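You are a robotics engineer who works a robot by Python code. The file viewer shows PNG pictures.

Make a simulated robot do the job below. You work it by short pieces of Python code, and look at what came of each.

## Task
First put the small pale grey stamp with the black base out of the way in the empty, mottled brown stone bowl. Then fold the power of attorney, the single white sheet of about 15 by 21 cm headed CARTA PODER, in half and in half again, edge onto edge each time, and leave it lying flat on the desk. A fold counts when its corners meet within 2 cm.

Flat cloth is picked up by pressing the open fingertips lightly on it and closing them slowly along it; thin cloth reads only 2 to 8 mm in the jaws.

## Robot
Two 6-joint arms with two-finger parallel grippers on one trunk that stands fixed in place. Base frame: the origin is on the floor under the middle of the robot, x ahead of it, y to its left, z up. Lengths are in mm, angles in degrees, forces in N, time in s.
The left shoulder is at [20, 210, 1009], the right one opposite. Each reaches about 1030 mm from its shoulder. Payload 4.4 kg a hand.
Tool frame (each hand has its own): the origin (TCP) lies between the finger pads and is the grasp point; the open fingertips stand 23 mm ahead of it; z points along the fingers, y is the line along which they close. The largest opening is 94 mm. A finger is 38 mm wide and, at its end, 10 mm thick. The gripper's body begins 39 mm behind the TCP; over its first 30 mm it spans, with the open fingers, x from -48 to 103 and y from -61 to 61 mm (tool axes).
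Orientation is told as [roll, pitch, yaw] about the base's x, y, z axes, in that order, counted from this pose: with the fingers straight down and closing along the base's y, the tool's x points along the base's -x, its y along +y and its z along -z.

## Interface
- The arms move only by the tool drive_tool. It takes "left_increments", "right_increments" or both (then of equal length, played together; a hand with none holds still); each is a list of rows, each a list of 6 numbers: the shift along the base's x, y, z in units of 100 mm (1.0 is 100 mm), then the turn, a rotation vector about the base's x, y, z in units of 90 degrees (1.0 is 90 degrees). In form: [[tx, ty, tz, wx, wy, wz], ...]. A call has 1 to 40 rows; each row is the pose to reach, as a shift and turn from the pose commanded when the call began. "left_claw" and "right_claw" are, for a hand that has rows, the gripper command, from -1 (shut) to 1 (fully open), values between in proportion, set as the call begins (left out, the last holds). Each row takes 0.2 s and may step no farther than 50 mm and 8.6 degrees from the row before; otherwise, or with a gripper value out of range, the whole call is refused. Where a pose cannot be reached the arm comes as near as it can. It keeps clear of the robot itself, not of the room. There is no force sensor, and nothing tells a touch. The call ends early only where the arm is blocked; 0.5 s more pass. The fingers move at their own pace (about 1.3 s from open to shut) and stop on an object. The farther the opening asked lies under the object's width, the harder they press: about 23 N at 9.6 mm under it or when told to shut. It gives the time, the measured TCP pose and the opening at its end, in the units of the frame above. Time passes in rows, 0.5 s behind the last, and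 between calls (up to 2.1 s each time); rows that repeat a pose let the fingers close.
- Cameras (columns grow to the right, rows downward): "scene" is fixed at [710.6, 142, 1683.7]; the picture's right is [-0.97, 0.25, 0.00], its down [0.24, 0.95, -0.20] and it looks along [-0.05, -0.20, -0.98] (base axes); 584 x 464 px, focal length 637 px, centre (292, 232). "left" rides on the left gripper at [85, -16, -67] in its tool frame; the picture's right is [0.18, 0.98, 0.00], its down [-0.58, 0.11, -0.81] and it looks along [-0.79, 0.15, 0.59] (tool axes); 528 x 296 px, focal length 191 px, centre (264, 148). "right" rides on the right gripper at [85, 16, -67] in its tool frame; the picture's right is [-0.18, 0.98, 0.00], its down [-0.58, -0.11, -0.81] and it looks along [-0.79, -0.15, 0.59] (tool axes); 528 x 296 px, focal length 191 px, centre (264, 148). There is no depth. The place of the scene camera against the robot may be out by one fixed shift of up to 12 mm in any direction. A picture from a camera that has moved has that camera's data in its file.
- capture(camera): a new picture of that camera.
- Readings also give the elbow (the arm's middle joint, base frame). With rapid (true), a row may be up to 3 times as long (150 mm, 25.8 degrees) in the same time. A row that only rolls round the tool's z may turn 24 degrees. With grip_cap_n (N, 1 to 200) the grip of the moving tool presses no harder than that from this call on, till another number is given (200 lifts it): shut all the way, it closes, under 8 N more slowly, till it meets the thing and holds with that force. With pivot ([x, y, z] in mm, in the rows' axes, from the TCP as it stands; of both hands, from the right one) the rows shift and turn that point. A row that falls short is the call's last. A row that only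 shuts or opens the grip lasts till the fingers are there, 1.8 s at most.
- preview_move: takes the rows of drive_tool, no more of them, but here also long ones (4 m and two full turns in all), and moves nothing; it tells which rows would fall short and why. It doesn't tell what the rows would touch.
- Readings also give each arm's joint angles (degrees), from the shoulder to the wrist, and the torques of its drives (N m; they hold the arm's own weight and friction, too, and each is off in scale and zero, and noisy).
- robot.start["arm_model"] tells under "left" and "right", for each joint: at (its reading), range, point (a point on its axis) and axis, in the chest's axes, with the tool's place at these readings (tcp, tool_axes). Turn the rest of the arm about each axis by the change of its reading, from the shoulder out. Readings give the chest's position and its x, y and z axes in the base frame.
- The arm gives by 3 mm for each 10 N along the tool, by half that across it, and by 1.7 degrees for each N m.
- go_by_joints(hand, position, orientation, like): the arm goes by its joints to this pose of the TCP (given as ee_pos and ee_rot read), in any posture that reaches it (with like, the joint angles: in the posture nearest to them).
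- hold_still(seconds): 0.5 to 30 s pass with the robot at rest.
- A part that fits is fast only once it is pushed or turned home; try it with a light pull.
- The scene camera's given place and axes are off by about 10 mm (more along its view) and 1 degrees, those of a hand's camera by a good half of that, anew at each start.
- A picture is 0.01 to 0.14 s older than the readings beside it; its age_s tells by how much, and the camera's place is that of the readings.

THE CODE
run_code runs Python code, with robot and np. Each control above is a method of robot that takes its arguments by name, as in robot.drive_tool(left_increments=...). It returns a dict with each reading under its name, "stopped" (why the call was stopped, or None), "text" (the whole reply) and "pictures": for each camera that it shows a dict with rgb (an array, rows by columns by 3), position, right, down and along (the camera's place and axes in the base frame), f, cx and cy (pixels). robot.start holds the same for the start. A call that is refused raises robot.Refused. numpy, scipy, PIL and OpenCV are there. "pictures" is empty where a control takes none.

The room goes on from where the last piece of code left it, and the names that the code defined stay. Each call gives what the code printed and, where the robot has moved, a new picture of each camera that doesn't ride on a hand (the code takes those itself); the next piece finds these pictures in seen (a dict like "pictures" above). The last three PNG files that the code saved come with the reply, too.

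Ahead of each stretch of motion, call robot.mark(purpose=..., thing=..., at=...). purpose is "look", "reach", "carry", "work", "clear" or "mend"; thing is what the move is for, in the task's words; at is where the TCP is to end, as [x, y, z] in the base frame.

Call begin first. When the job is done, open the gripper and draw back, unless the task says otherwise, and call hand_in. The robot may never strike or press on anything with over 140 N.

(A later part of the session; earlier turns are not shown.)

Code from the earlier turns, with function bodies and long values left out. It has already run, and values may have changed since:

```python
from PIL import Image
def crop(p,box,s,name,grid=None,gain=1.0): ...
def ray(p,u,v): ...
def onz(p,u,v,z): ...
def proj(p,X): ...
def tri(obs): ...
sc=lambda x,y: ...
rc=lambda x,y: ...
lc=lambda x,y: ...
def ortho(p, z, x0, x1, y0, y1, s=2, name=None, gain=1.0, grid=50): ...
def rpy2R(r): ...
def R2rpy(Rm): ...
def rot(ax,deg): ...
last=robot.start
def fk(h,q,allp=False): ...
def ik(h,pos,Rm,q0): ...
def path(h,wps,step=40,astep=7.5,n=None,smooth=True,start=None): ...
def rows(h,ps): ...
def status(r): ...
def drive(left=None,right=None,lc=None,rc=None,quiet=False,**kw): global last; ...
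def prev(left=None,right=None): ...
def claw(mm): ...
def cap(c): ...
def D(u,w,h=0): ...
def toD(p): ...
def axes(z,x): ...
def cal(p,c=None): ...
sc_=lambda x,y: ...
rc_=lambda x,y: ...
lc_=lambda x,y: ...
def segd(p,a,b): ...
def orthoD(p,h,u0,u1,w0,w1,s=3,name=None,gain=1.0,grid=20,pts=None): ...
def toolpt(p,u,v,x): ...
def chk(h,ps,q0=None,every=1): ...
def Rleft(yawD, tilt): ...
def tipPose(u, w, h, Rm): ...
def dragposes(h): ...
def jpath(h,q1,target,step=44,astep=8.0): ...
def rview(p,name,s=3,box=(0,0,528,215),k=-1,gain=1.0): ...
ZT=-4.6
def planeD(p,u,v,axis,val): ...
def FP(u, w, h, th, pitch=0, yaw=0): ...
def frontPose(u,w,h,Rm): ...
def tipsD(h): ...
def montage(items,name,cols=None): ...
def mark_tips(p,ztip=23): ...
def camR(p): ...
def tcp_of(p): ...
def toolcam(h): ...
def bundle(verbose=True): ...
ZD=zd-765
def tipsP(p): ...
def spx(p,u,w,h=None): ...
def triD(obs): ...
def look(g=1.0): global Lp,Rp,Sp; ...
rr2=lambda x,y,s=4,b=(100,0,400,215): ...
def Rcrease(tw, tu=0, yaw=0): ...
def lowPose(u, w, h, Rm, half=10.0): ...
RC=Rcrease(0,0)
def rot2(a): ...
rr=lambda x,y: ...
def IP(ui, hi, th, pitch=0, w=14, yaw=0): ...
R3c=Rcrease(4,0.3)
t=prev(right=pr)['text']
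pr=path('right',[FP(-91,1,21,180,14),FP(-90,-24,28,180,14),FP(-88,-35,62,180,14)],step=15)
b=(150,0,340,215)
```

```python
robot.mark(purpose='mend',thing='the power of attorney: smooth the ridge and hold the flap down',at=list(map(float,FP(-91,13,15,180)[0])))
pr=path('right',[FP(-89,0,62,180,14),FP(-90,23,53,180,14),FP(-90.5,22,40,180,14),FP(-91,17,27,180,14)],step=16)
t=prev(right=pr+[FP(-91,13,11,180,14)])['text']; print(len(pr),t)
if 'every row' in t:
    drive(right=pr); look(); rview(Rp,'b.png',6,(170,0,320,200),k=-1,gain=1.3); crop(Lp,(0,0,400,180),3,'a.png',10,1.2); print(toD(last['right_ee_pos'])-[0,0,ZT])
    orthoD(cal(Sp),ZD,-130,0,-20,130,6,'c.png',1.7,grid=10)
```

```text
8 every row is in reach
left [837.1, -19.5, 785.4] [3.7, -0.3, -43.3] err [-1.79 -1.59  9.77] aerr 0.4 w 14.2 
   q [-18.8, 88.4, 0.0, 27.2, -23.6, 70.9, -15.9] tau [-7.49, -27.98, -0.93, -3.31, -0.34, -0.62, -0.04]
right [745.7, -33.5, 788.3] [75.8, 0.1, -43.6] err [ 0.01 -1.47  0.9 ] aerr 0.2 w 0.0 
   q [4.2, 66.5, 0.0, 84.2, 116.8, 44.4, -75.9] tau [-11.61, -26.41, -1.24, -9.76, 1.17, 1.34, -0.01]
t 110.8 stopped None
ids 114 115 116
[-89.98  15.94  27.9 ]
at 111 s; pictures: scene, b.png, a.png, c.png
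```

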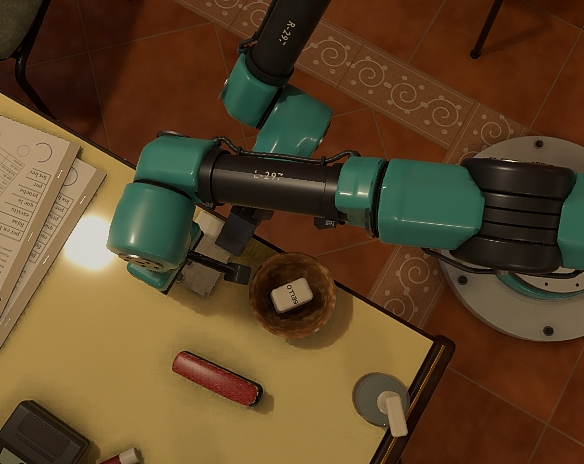

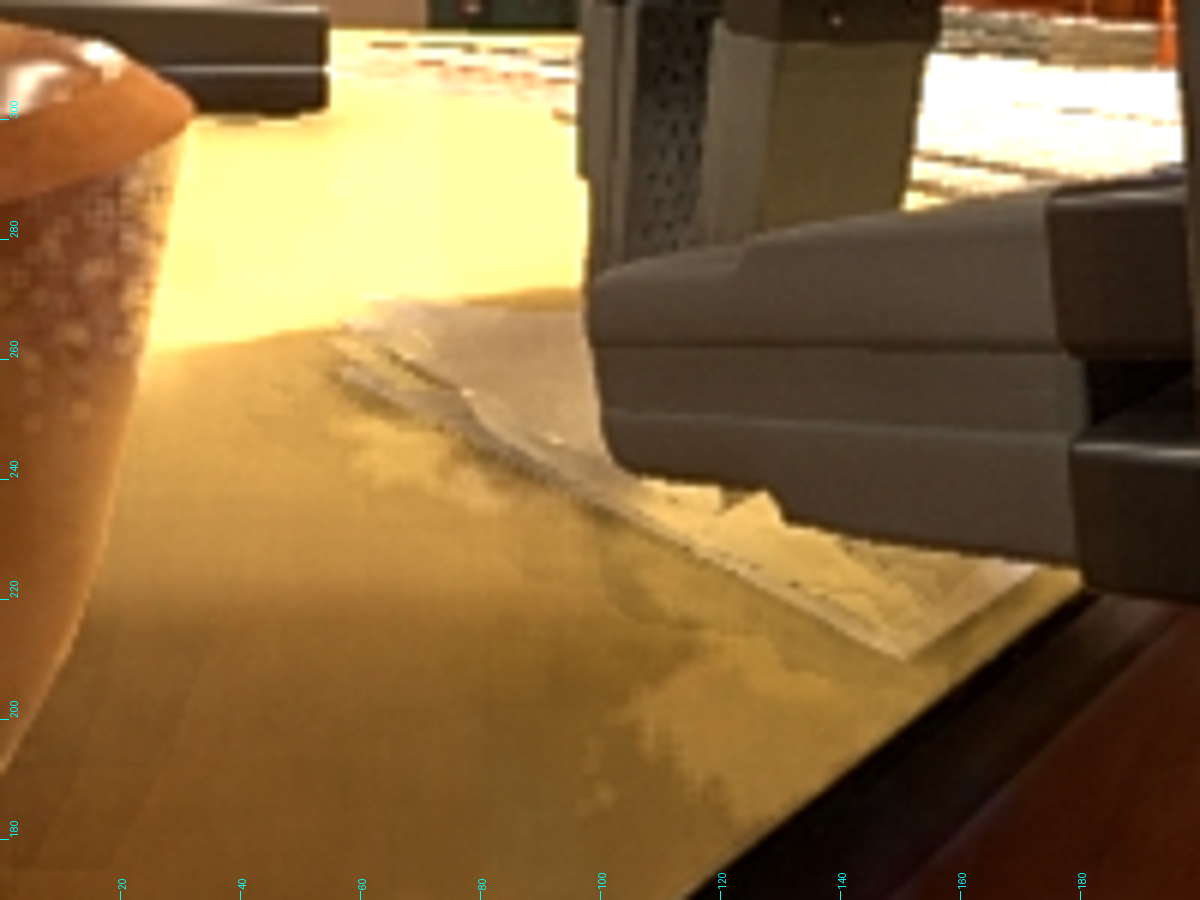

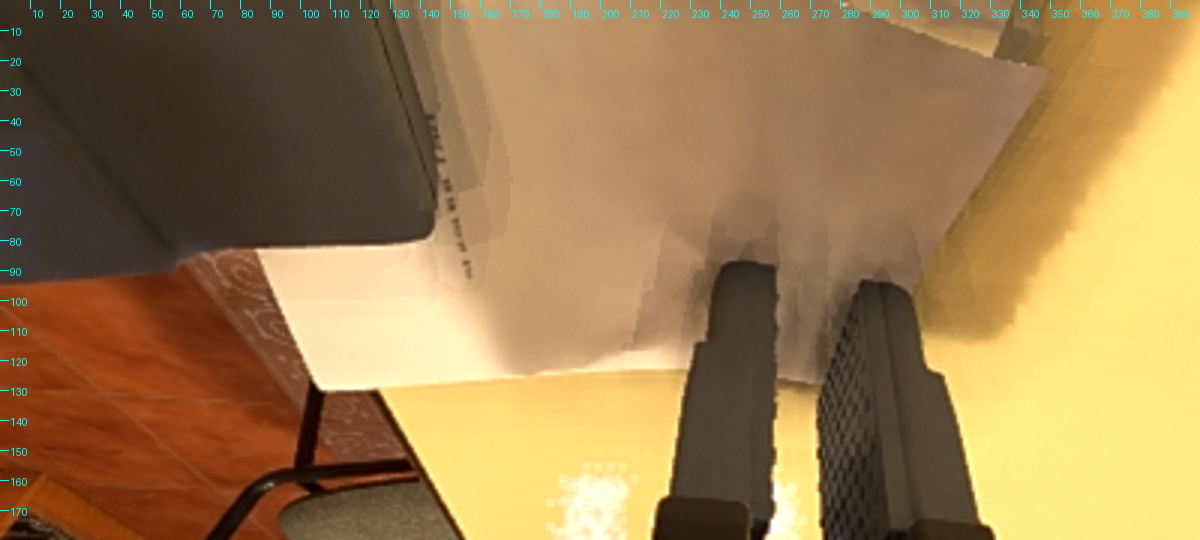

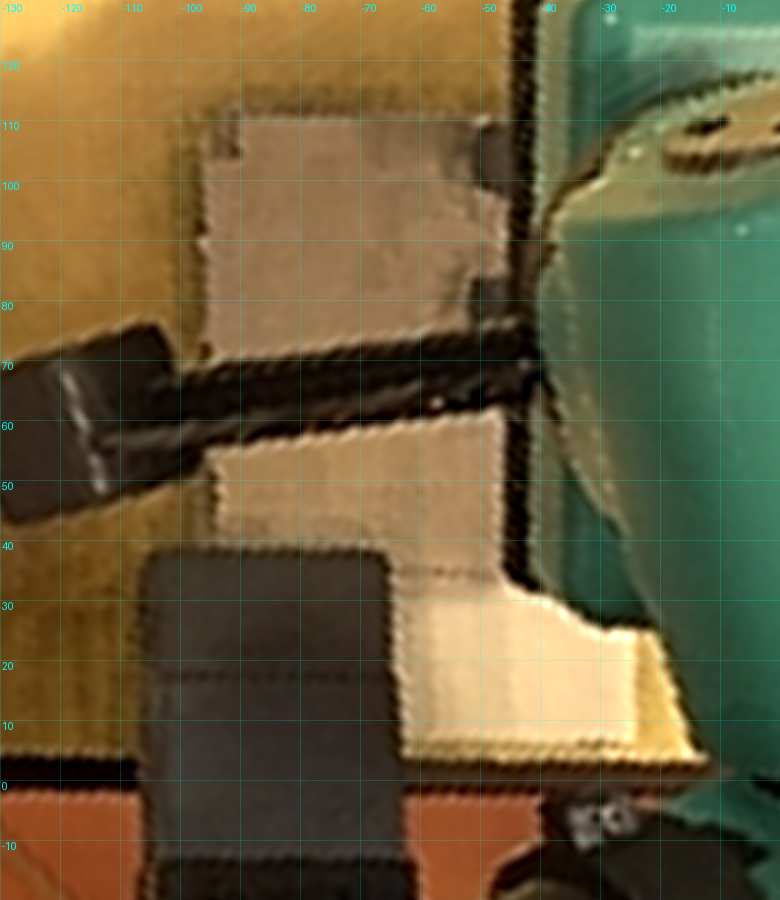

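```python
drive(right=path('right',[FP(-91,16,19,180,14),FP(-91,16,10.5,180,13)],n=4),quiet=True); print(toD(last['right_ee_pos'])-[0,0,ZT])
robot.mark(purpose='work',thing='the power of attorney: crease the second fold',at=list(map(float,lowPose(-31,25,0,RC)[0])))
pl=path('left',[lowPose(-33,92,14,R3c,17),lowPose(-35,76,30,Rcrease(2,0)),lowPose(-35,58,27,RC),lowPose(-32,57,8,RC),lowPose(-31.5,57,-9,RC)],step=15)
t=prev(left=pl)['text']; print(len(pl),t)
if 'every row' in t:
    drive(left=pl); look(); rview(Rp,'b.png',6,(170,0,320,200),k=-1,gain=1.3); crop(Lp,(0,0,450,180),3,'a.png',10,1.2); print(tipsD('left'))
    orthoD(cal(Sp),ZD,-130,0,-20,130,6,'c.png',1.7,grid=10)
```

```text
[-89.61  16.56  16.1 ]
9 every row is in reach
left [815.9, -44.3, 784.2] [-0.2, 0.2, -43.4] err [-0.49 -0.33  9.8 ] aerr 0.3 w 14.2 
   q [-20.1, 85.9, 0.0, 33.3, -20.0, 69.3, -14.6] tau [-9.22, -29.57, -0.93, -4.57, -0.31, -1.23, -0.09]
right [746.3, -33.0, 776.5] [77.8, -0.3, -43.7] err [ 1.3  -0.25  5.6 ] aerr 0.9 w 0.0 
   q [4.9, 68.3, 0.0, 83.5, 117.9, 46.9, -77.9] tau [-11.2, -21.66, -1.25, -6.43, 0.12, -0.52, 0.02]
t 114.0 stopped None
ids 117 118 119
(array([-12.71,  56.38,   0.73]), array([-50.71,  56.31,   0.87]))
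at 114 s; pictures: scene, b.png, a.png, c.png
```

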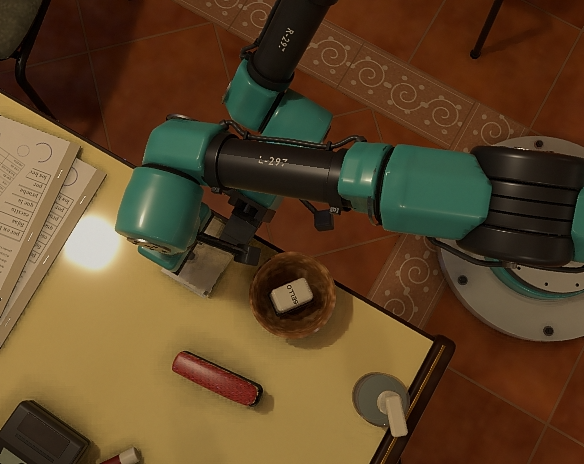

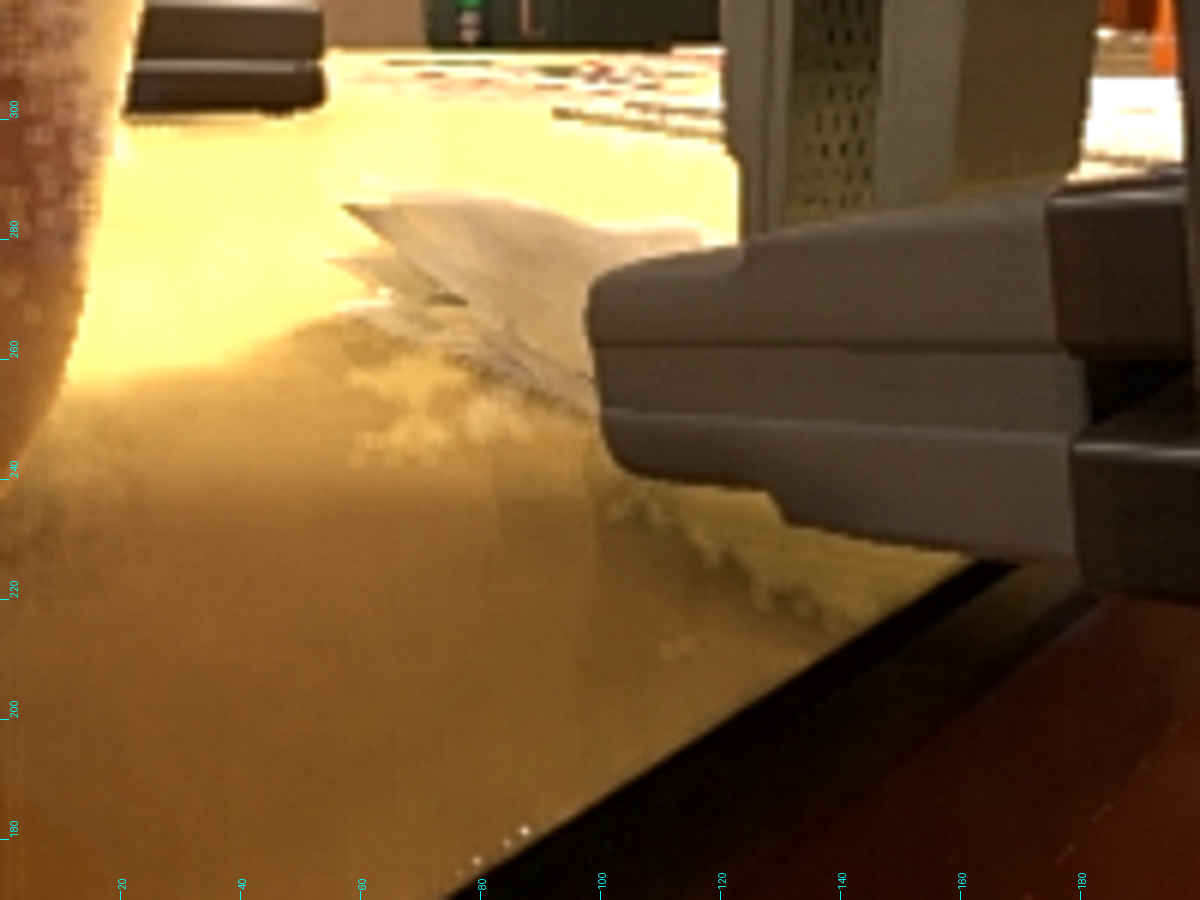

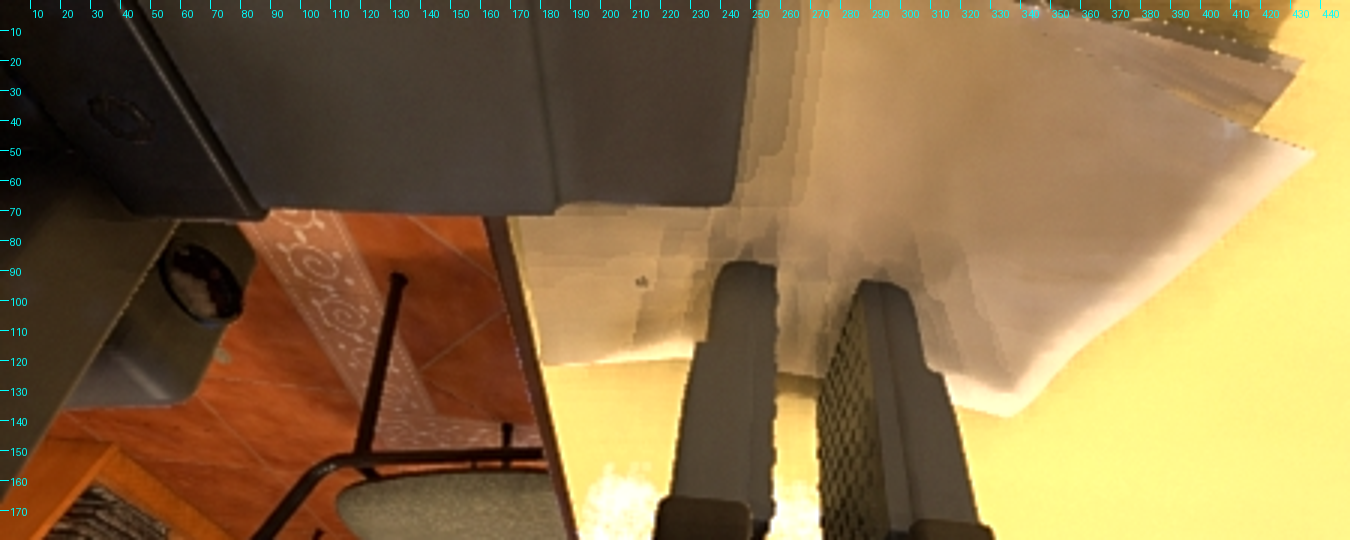

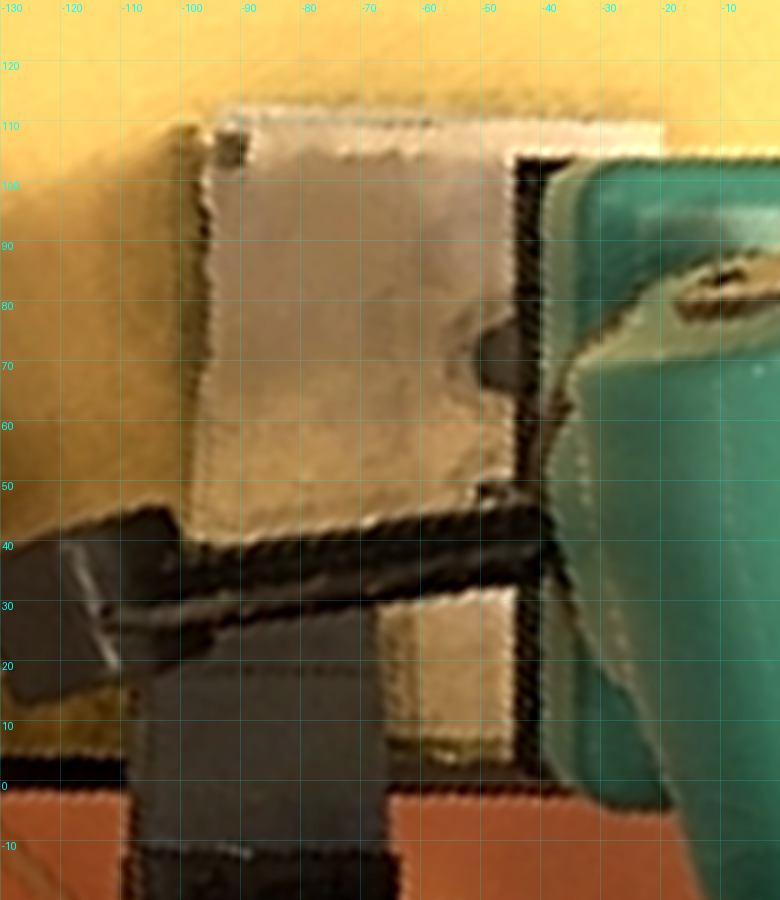

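```python
robot.mark(purpose='clear',thing='the power of attorney',at=list(map(float,FP(-88,-62,38,180)[0])))
drive(right=path('right',[FP(-91,14,34,180,13),FP(-90,-20,42,180,13),FP(-88,-62,38,180,13)],step=22),quiet=True)
Ra=cap('right'); rview(Ra,'_1.png',6,(205,0,305,200),k=-1,gain=1.2)
b=(205,0,305,200)
La=cap('left'); crop(La,(60,0,450,180),3,'a.png',10,1.2); Sa=cap('scene'); orthoD(cal(Sa),ZD,-130,0,-20,130,6,'c.png',1.7,grid=10)
Image.open('_1.png').save('b.png'); import os; os.remove('_1.png')
```

```text
at 116 s; pictures: scene, a.png, c.png, b.png
```

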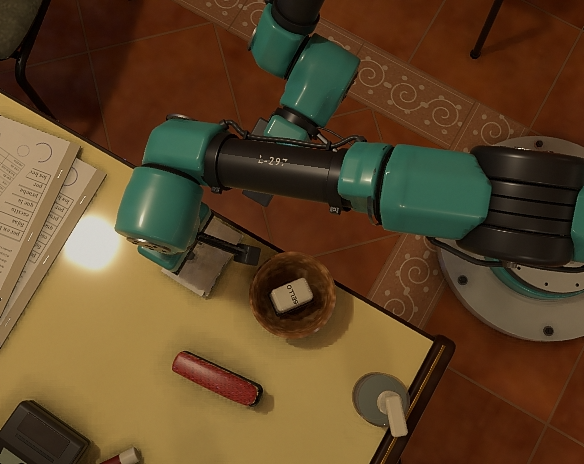

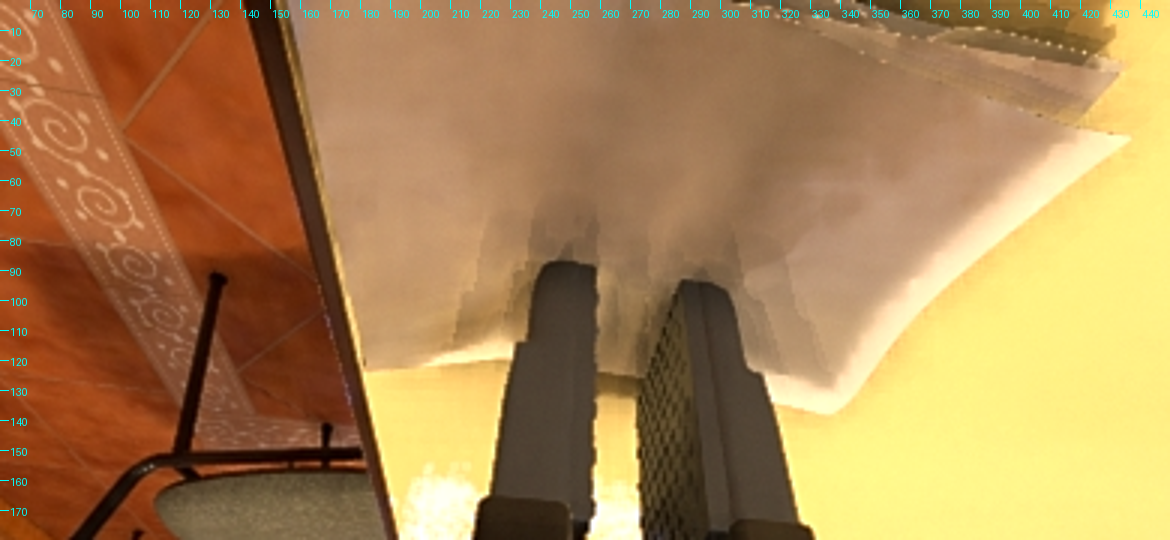

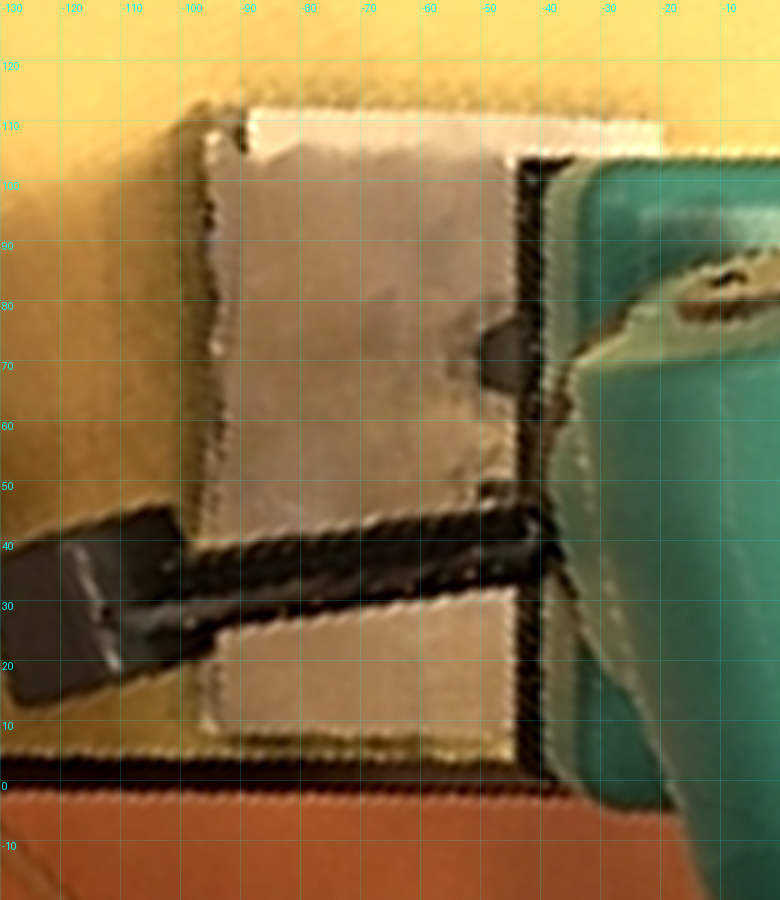

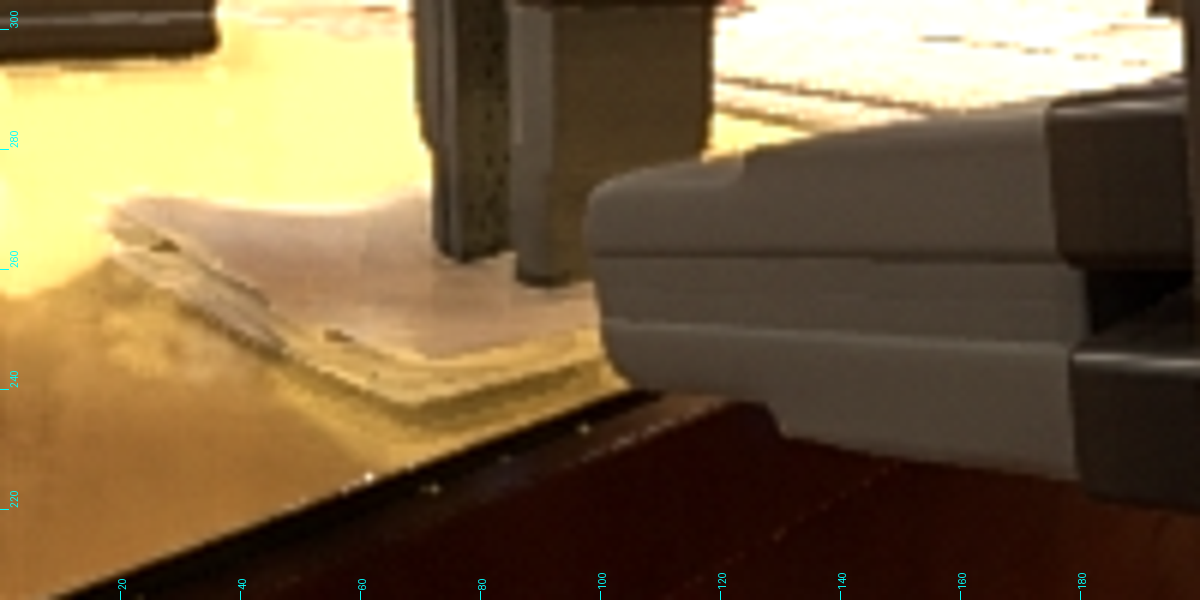

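```python
robot.mark(purpose='work',thing='the power of attorney: crease the second fold',at=list(map(float,lowPose(-31,24,0,RC)[0])))
pl=path('left',[lowPose(-31.5,56,20,RC),lowPose(-32,38,32,RC),lowPose(-32,24,32,RC)],step=18)
t=prev(left=pl+[lowPose(-31,24,-10,RC)])['text']; print(len(pl),t)
def look2():
    look(); rview(Rp,'b.png',8,(205,0,305,130),k=-1,gain=1.1); crop(Lp,(100,0,480,180),3,'a.png',10,1.1); orthoD(cal(Sp),ZD,-130,0,-20,130,6,'c.png',1.5,grid=10)
if 'every row' in t:
    drive(left=pl); look2()
```

```text
6 every row is in reach
left [793.6, -68.3, 815.2] [-0.1, 0.2, -43.4] err [ 0.29 -0.74 -0.2 ] aerr 0.2 w 13.9 
   q [-23.0, 80.0, 0.0, 44.0, -20.2, 65.7, -10.4] tau [-13.78, -41.0, -0.99, -8.45, -1.02, -0.26, -0.03]
right [692.9, -91.2, 800.1] [77.3, 0.0, -43.6] err [-0.59  0.2   1.7 ] aerr 0.3 w 0.0 
   q [9.8, 61.1, 0.0, 95.3, 115.9, 50.4, -81.6] tau [-11.23, -25.4, -1.75, -7.67, 0.96, 1.34, -0.02]
t 117.4 stopped None
ids 123 124 125
at 117 s; pictures: scene, b.png, a.png, c.png
```

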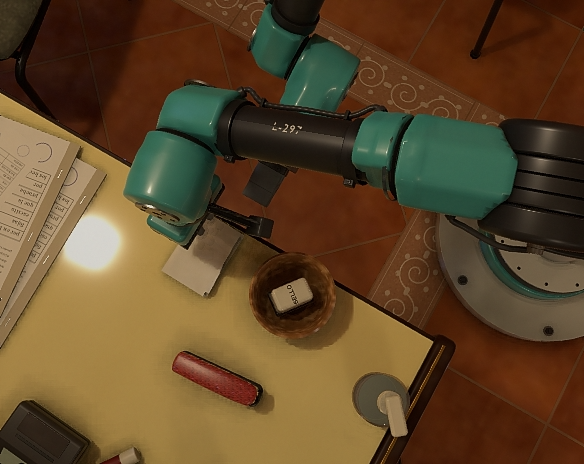

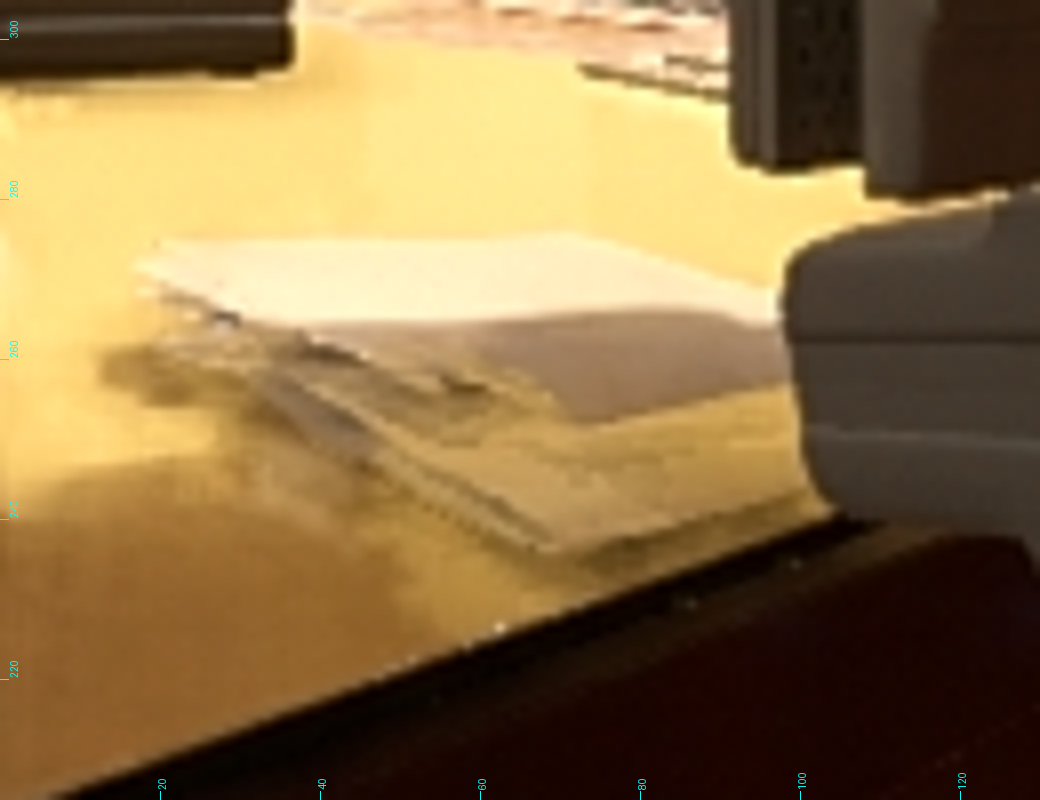

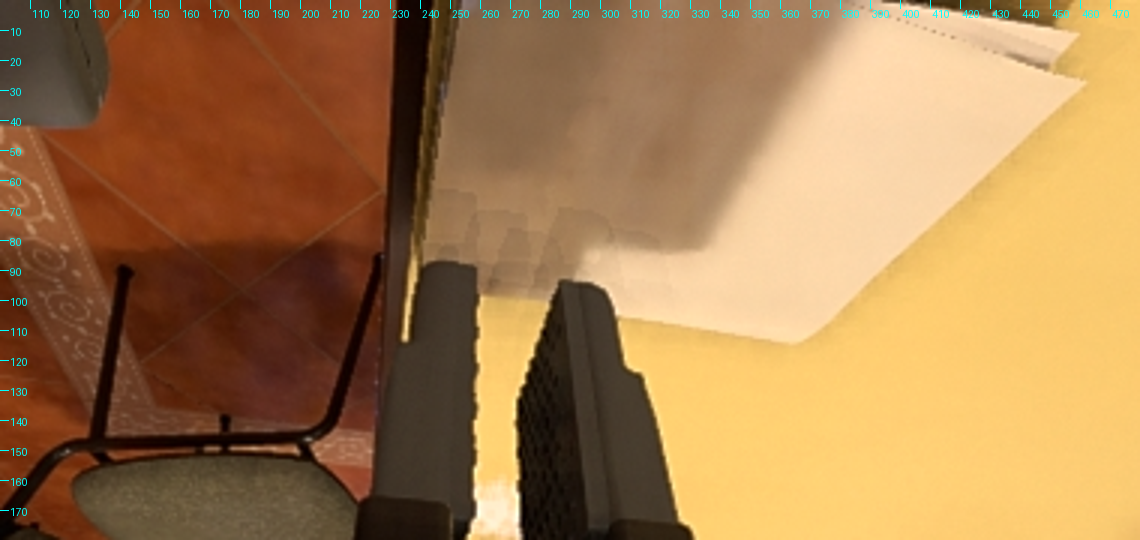

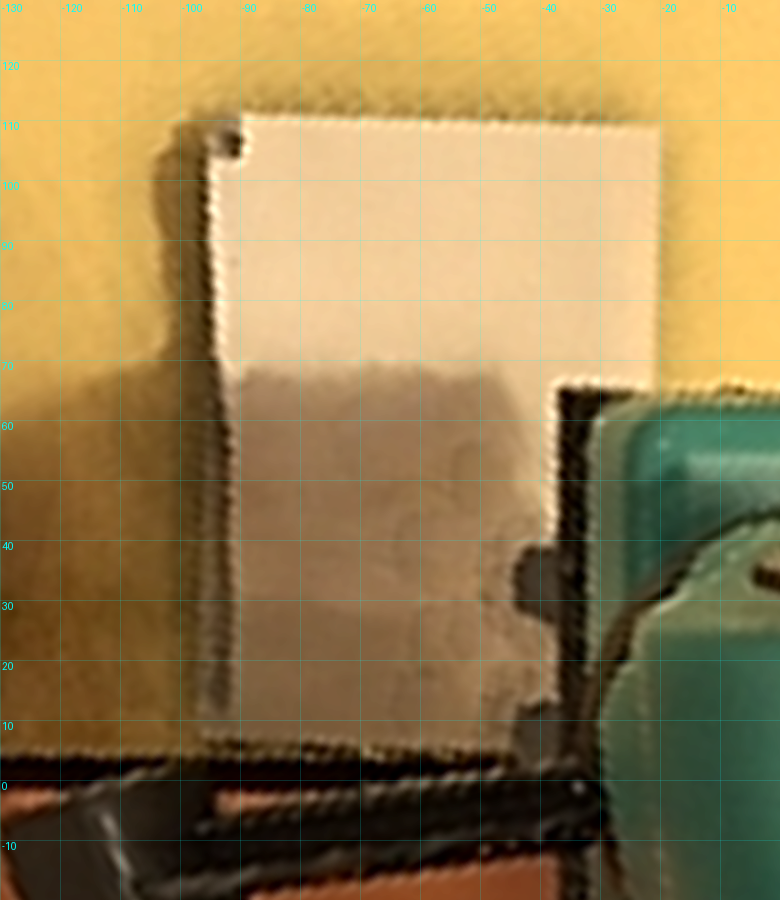

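```python
b=(205,0,305,130)
print('near top',triD([(Rp,*rr2(578,425,8,b)),(Sp,*spx(Sp,-91,7))]),'near bottom',triD([(Rp,*rr2(550,556,8,b)),(Sp,*spx(Sp,-97,7))]))
print('far top',triD([(Rp,*rr2(160,241,8,b)),(Lp,462,27.3)]))
drive(left=path('left',[lowPose(-31,23,10,RC),lowPose(-31,23,-11,RC)],step=10)+[lowPose(-31,23,-11,RC)]*2); print(tipsD('left'))
Ra=cap('right'); rview(Ra,'d.png',8,(205,0,305,130),k=-1,gain=1.1)
robot.mark(purpose='carry',thing='the folded power of attorney, in from the desk edge',at=list(map(float,lowPose(-31,53,0,RC)[0])))
drive(left=path('left',[lowPose(-31,23,-4,RC),lowPose(-31,53,-4,RC)],step=9,smooth=False),quiet=True)
robot.mark(purpose='clear',thing='the folded power of attorney',at=list(map(float,lowPose(-52,62,60,RC)[0])))
drive(left=path('left',[lowPose(-31,53,26,RC),lowPose(-52,62,60,RC)],step=20))
look(); rview(Rp,'b.png',8,(215,0,305,130),k=-1,gain=1.0); crop(Lp,(150,0,420,130),5,'a.png',10,1.0); orthoD(cal(Sp),ZD,-130,0,10,160,6,'c.png',1.5,grid=10)
```

```text
near top (array([-93.75,   9.09,  15.24]), array([0.4, 0.4])) near bottom (array([-98.03,   7.67,   3.12]), array([0.6, 0.6]))
far top (array([-90.58, 111.74,  14.2 ]), array([0., 0.]))
left [792.4, -69.8, 784.4] [0.1, 0.0, -43.3] err [-0.95 -0.82 12.  ] aerr 0.2 w 13.9 
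   q [-22.4, 82.4, 0.0, 43.2, -20.8, 63.9, -10.1] tau [-7.21, -23.8, -1.09, -2.22, 0.2, -1.01, -0.04]
right [692.7, -91.2, 800.3] [77.3, 0.0, -43.6] err [-0.79  0.2   1.9 ] aerr 0.3 w 0.0 
   q [9.8, 61.1, 0.0, 95.3, 115.9, 50.4, -81.6] tau [-11.07, -24.61, -1.69, -7.85, 0.97, 1.31, -0.03]
t 119.2 stopped None
(array([-12.12,  21.86,   1.  ]), array([-50.12,  21.73,   1.  ]))
left [803.7, -25.9, 843.2] [-0.1, -0.1, -43.5] err [-1.26  0.33 -0.2 ] aerr 0.1 w 13.9 
   q [-20.7, 76.5, 0.0, 45.3, -20.3, 66.8, -13.2] tau [-14.04, -41.22, -1.01, -8.81, -1.01, -0.17, -0.15]
right [694.8, -90.5, 799.5] [77.3, 0.0, -43.6] err [1.31 0.9  1.1 ] aerr 0.3 w 0.0 
   q [9.8, 61.1, 0.0, 95.3, 115.9, 50.4, -81.6] tau [-10.94, -25.0, -1.08, -8.0, 0.94, 1.3, 0.01]
t 122.6 stopped None
ids 127 128 129
at 123 s; pictures: scene, b.png, a.png, c.png
```

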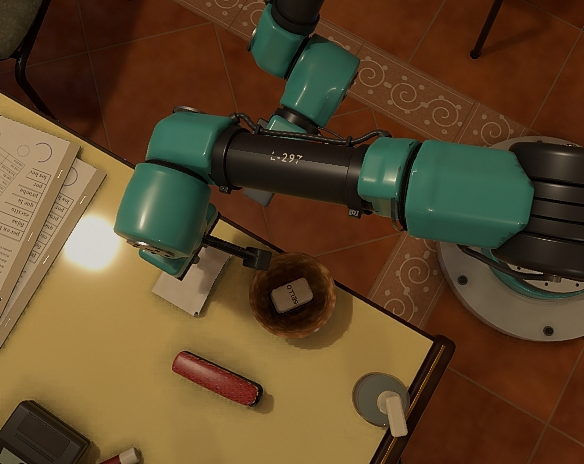

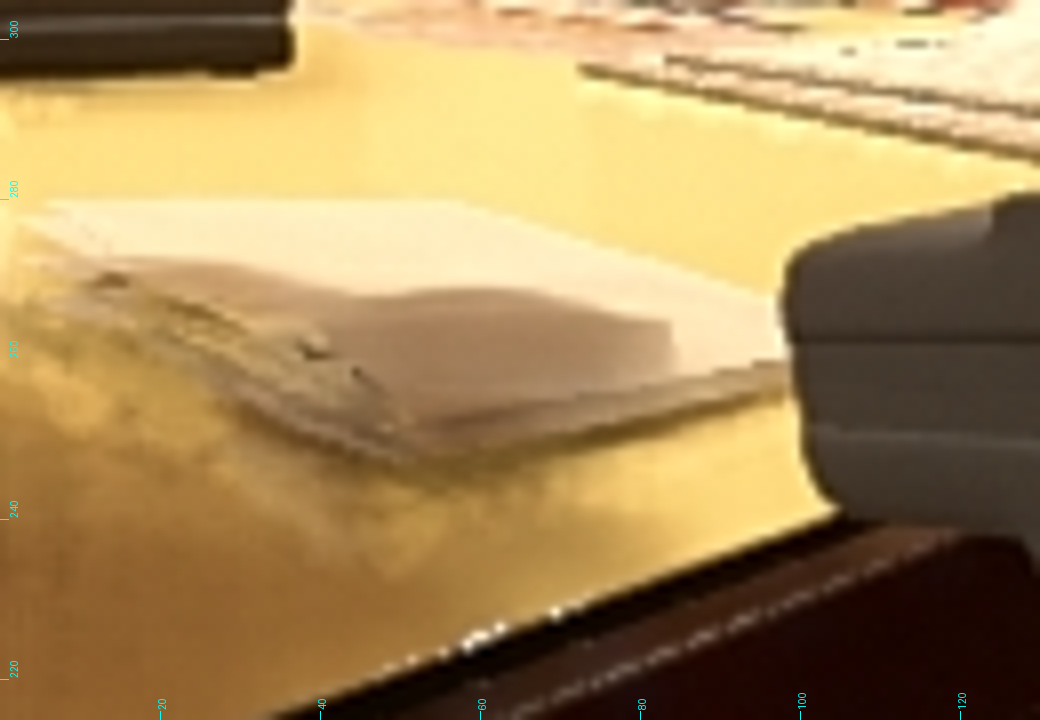

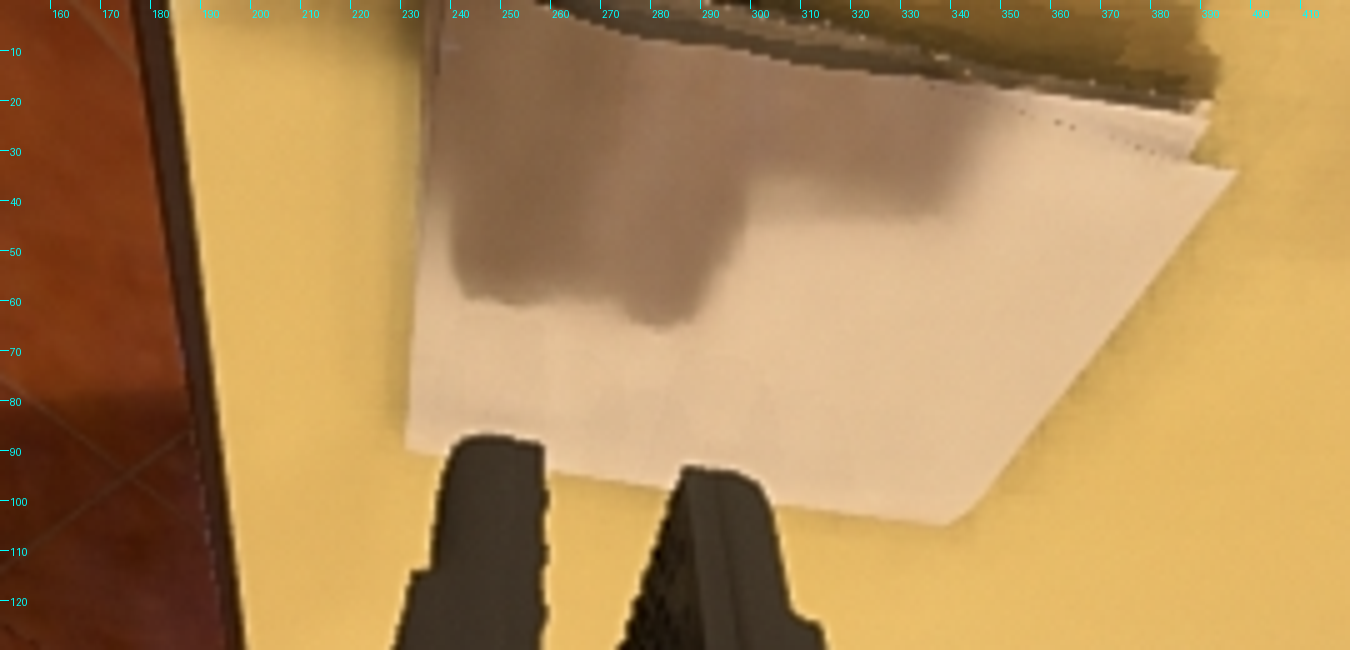

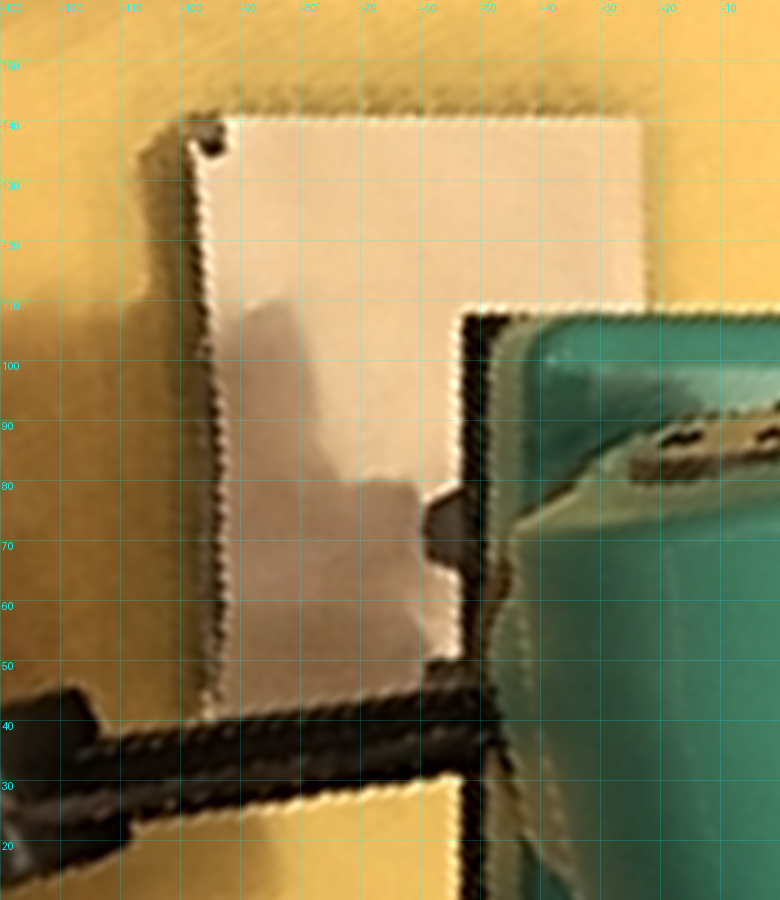

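```python
b=(215,0,305,130)
print('far top',triD([(Rp,*rr2(50,204,8,b)),(Lp,397.5,34.3)]),triD([(Sp,*spx(Sp,-92.5,140.3)),(Lp,397.5,34.3)]))
print('far 2nd',triD([(Rp,*rr2(22,222,8,b)),(Lp,392,23.5)]))
print('far bottom',planeD(Lp,393,20.3,2,ZD+3)-[0,0,ZD],planeD(Rp,*rr2(50,305,8,b),1,139)-[0,0,ZD])
print('nose far',triD([(Rp,*rr2(450,200,8,b)),(Lp,341,104.5)]),'nose near',planeD(Lp,231,90,2,ZD+2))
rview(Rp,'b.png',20,(255,0,290,60),k=-1,gain=0.9); crop(Lp,(350,0,410,50),18,'a.png',5,1.0)
```

```text
far top (array([-93.49, 140.52,  14.71]), array([0.1, 0.1])) (array([-94.46, 139.84,  15.76]), array([0.5, 0.5]))
far 2nd (array([-98.85, 132.99,  14.17]), array([0.5, 0.5]))
far bottom [-97.23 139.56   3.  ] [-95.57 139.     0.13]
nose far (array([-31.54, 138.16,   9.48]), array([2.8, 2.8])) nose near [-20.01  35.54  -3.37]
at 123 s; pictures: b.png, a.png
```

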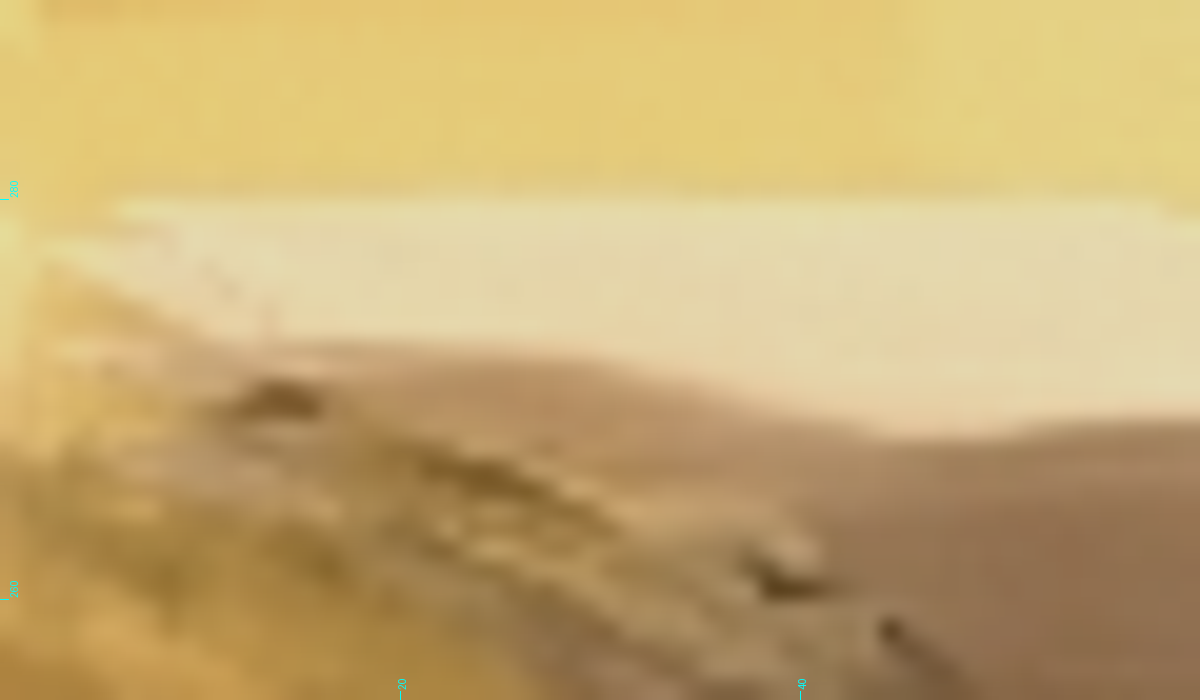

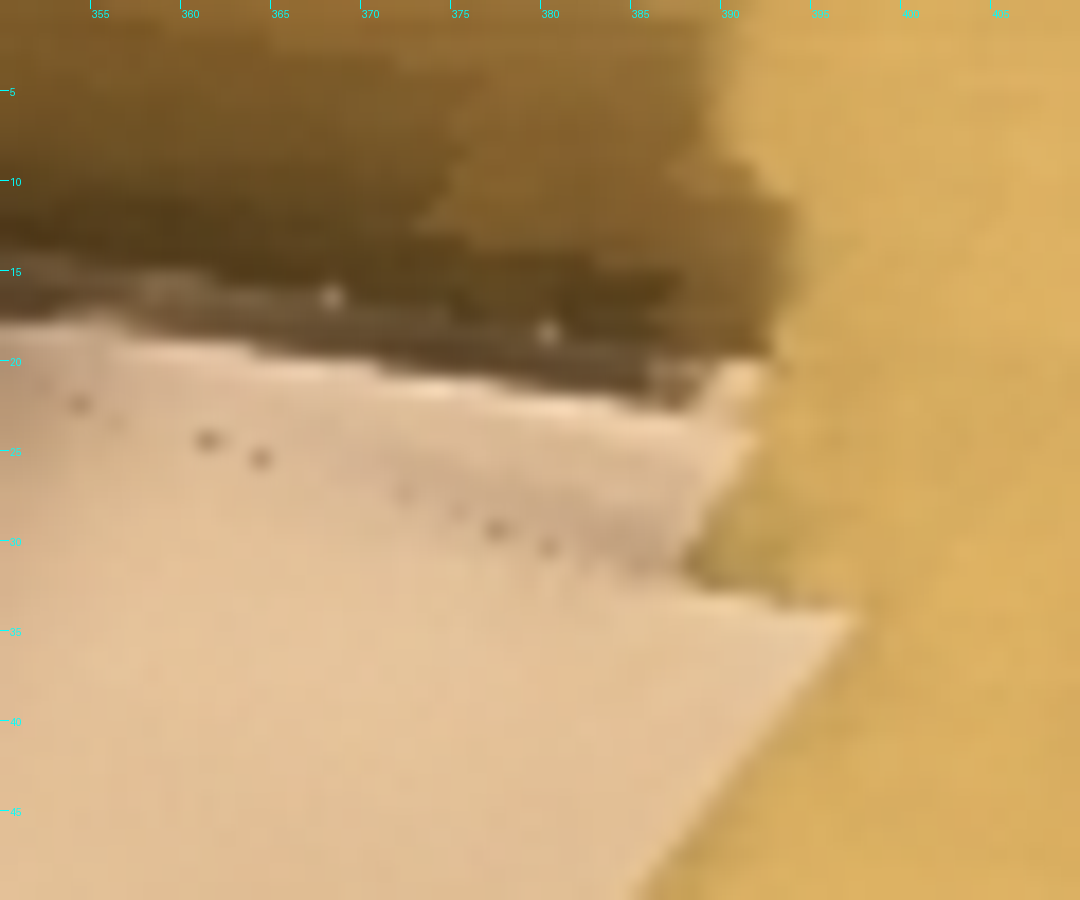

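```python
R4c=Rcrease(0,13)
def rearPose(u,w,h,Rm): return (D(u,w,h+ZT)-23*Rm[:,2]-19*Rm[:,0],Rm)
end=rearPose(-28.5,127,-11,R4c); print(ik('left',*end,last['left_joint angles']))
robot.mark(purpose='work',thing='the power of attorney: crease the far end of the second fold',at=list(map(float,rearPose(-28.5,127,0,R4c)[0])))
pl=path('left',[rearPose(-42,108,42,Rcrease(0,9)),rearPose(-31,127,20,R4c)],step=22)
pl2=path('left',[rearPose(-29,127,8,R4c),end],step=10,start=pl[-1])+[end]*2
t=prev(left=pl+pl2)['text']; print(len(pl),t)
if 'every row' in t:
    drive(left=pl,lc=claw(7),quiet=True); print(tipsD('left'))
    drive(left=pl2); print(tipsD('left'))
    look(); rview(Rp,'b.png',8,(215,0,305,130),k=-1,gain=1.0); crop(Lp,(100,0,370,160),5,'a.png',10,1.1); orthoD(cal(Sp),ZD,-130,0,10,160,6,'c.png',1.5,grid=10)
```

```text
(array([-15.27,  93.15,   0.  ,  14.12, -14.23,  66.62, -24.95]), np.float64(2.162903481301701))
6 left hand would fall short: row 12, 13 (row 12: the arm is stretched; short by 3.0 mm and 0.0 degrees; no clear posture reaches the last pose from here; it does with the tool turned by [0.0, -30.0, 5.0] degrees about the base axes)
at 123 s; pictures: scene
```

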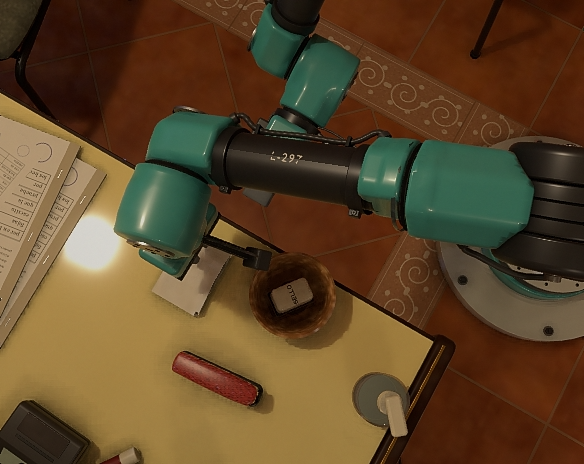

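```python
R4c=Rcrease(0,17)
end=rearPose(-27.5,127,-11,R4c); print(ik('left',*end,last['left_joint angles']))
robot.mark(purpose='work',thing='the power of attorney: crease the far end of the second fold',at=list(map(float,rearPose(-27.5,127,0,R4c)[0])))
pl=path('left',[rearPose(-44,106,44,Rcrease(0,12)),rearPose(-30,127,20,R4c)],step=22)
pl2=path('left',[rearPose(-28,127,8,R4c),end],step=10,start=pl[-1])+[end]*2
t=prev(left=pl+pl2)['text']; print(len(pl),t)
if 'every row' in t:
    drive(left=pl,lc=claw(7),quiet=True); print(tipsD('left'))
    drive(left=pl2); print(tipsD('left'))
    look(); rview(Rp,'b.png',8,(215,0,305,130),k=-1,gain=1.0); crop(Lp,(100,0,370,160),5,'a.png',10,1.1); orthoD(cal(Sp),ZD,-130,0,10,160,6,'c.png',1.5,grid=10)
```

```text
(array([-14.83,  86.26,   0.  ,  29.52, -13.31,  55.  , -24.04]), np.float64(5.234877565119627e-12))
6 every row is in reach
(array([  5.66, 126.82,  32.27]), array([-30.72, 126.75,  21.29]))
left [875.4, -3.4, 788.1] [0.1, -16.9, -43.5] err [-0.38  0.43 11.15] aerr 0.1 w 3.7 
   q [-15.1, 85.5, 0.0, 29.5, -13.3, 55.8, -23.9] tau [-8.58, -25.41, -0.86, -2.31, -0.02, -0.23, -0.14]
right [694.5, -90.4, 799.8] [77.3, 0.0, -43.6] err [1.01 1.   1.4 ] aerr 0.3 w 0.0 
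   q [9.8, 61.1, 0.0, 95.3, 115.9, 50.4, -81.6] tau [-11.26, -25.16, -1.83, -8.23, 0.99, 1.36, -0.01]
t 125.9 stopped None
(array([  8.25, 127.09,  11.22]), array([-28.11, 127.09,   0.17]))
ids 130 131 132
at 126 s; pictures: scene, b.png, a.png, c.png
```

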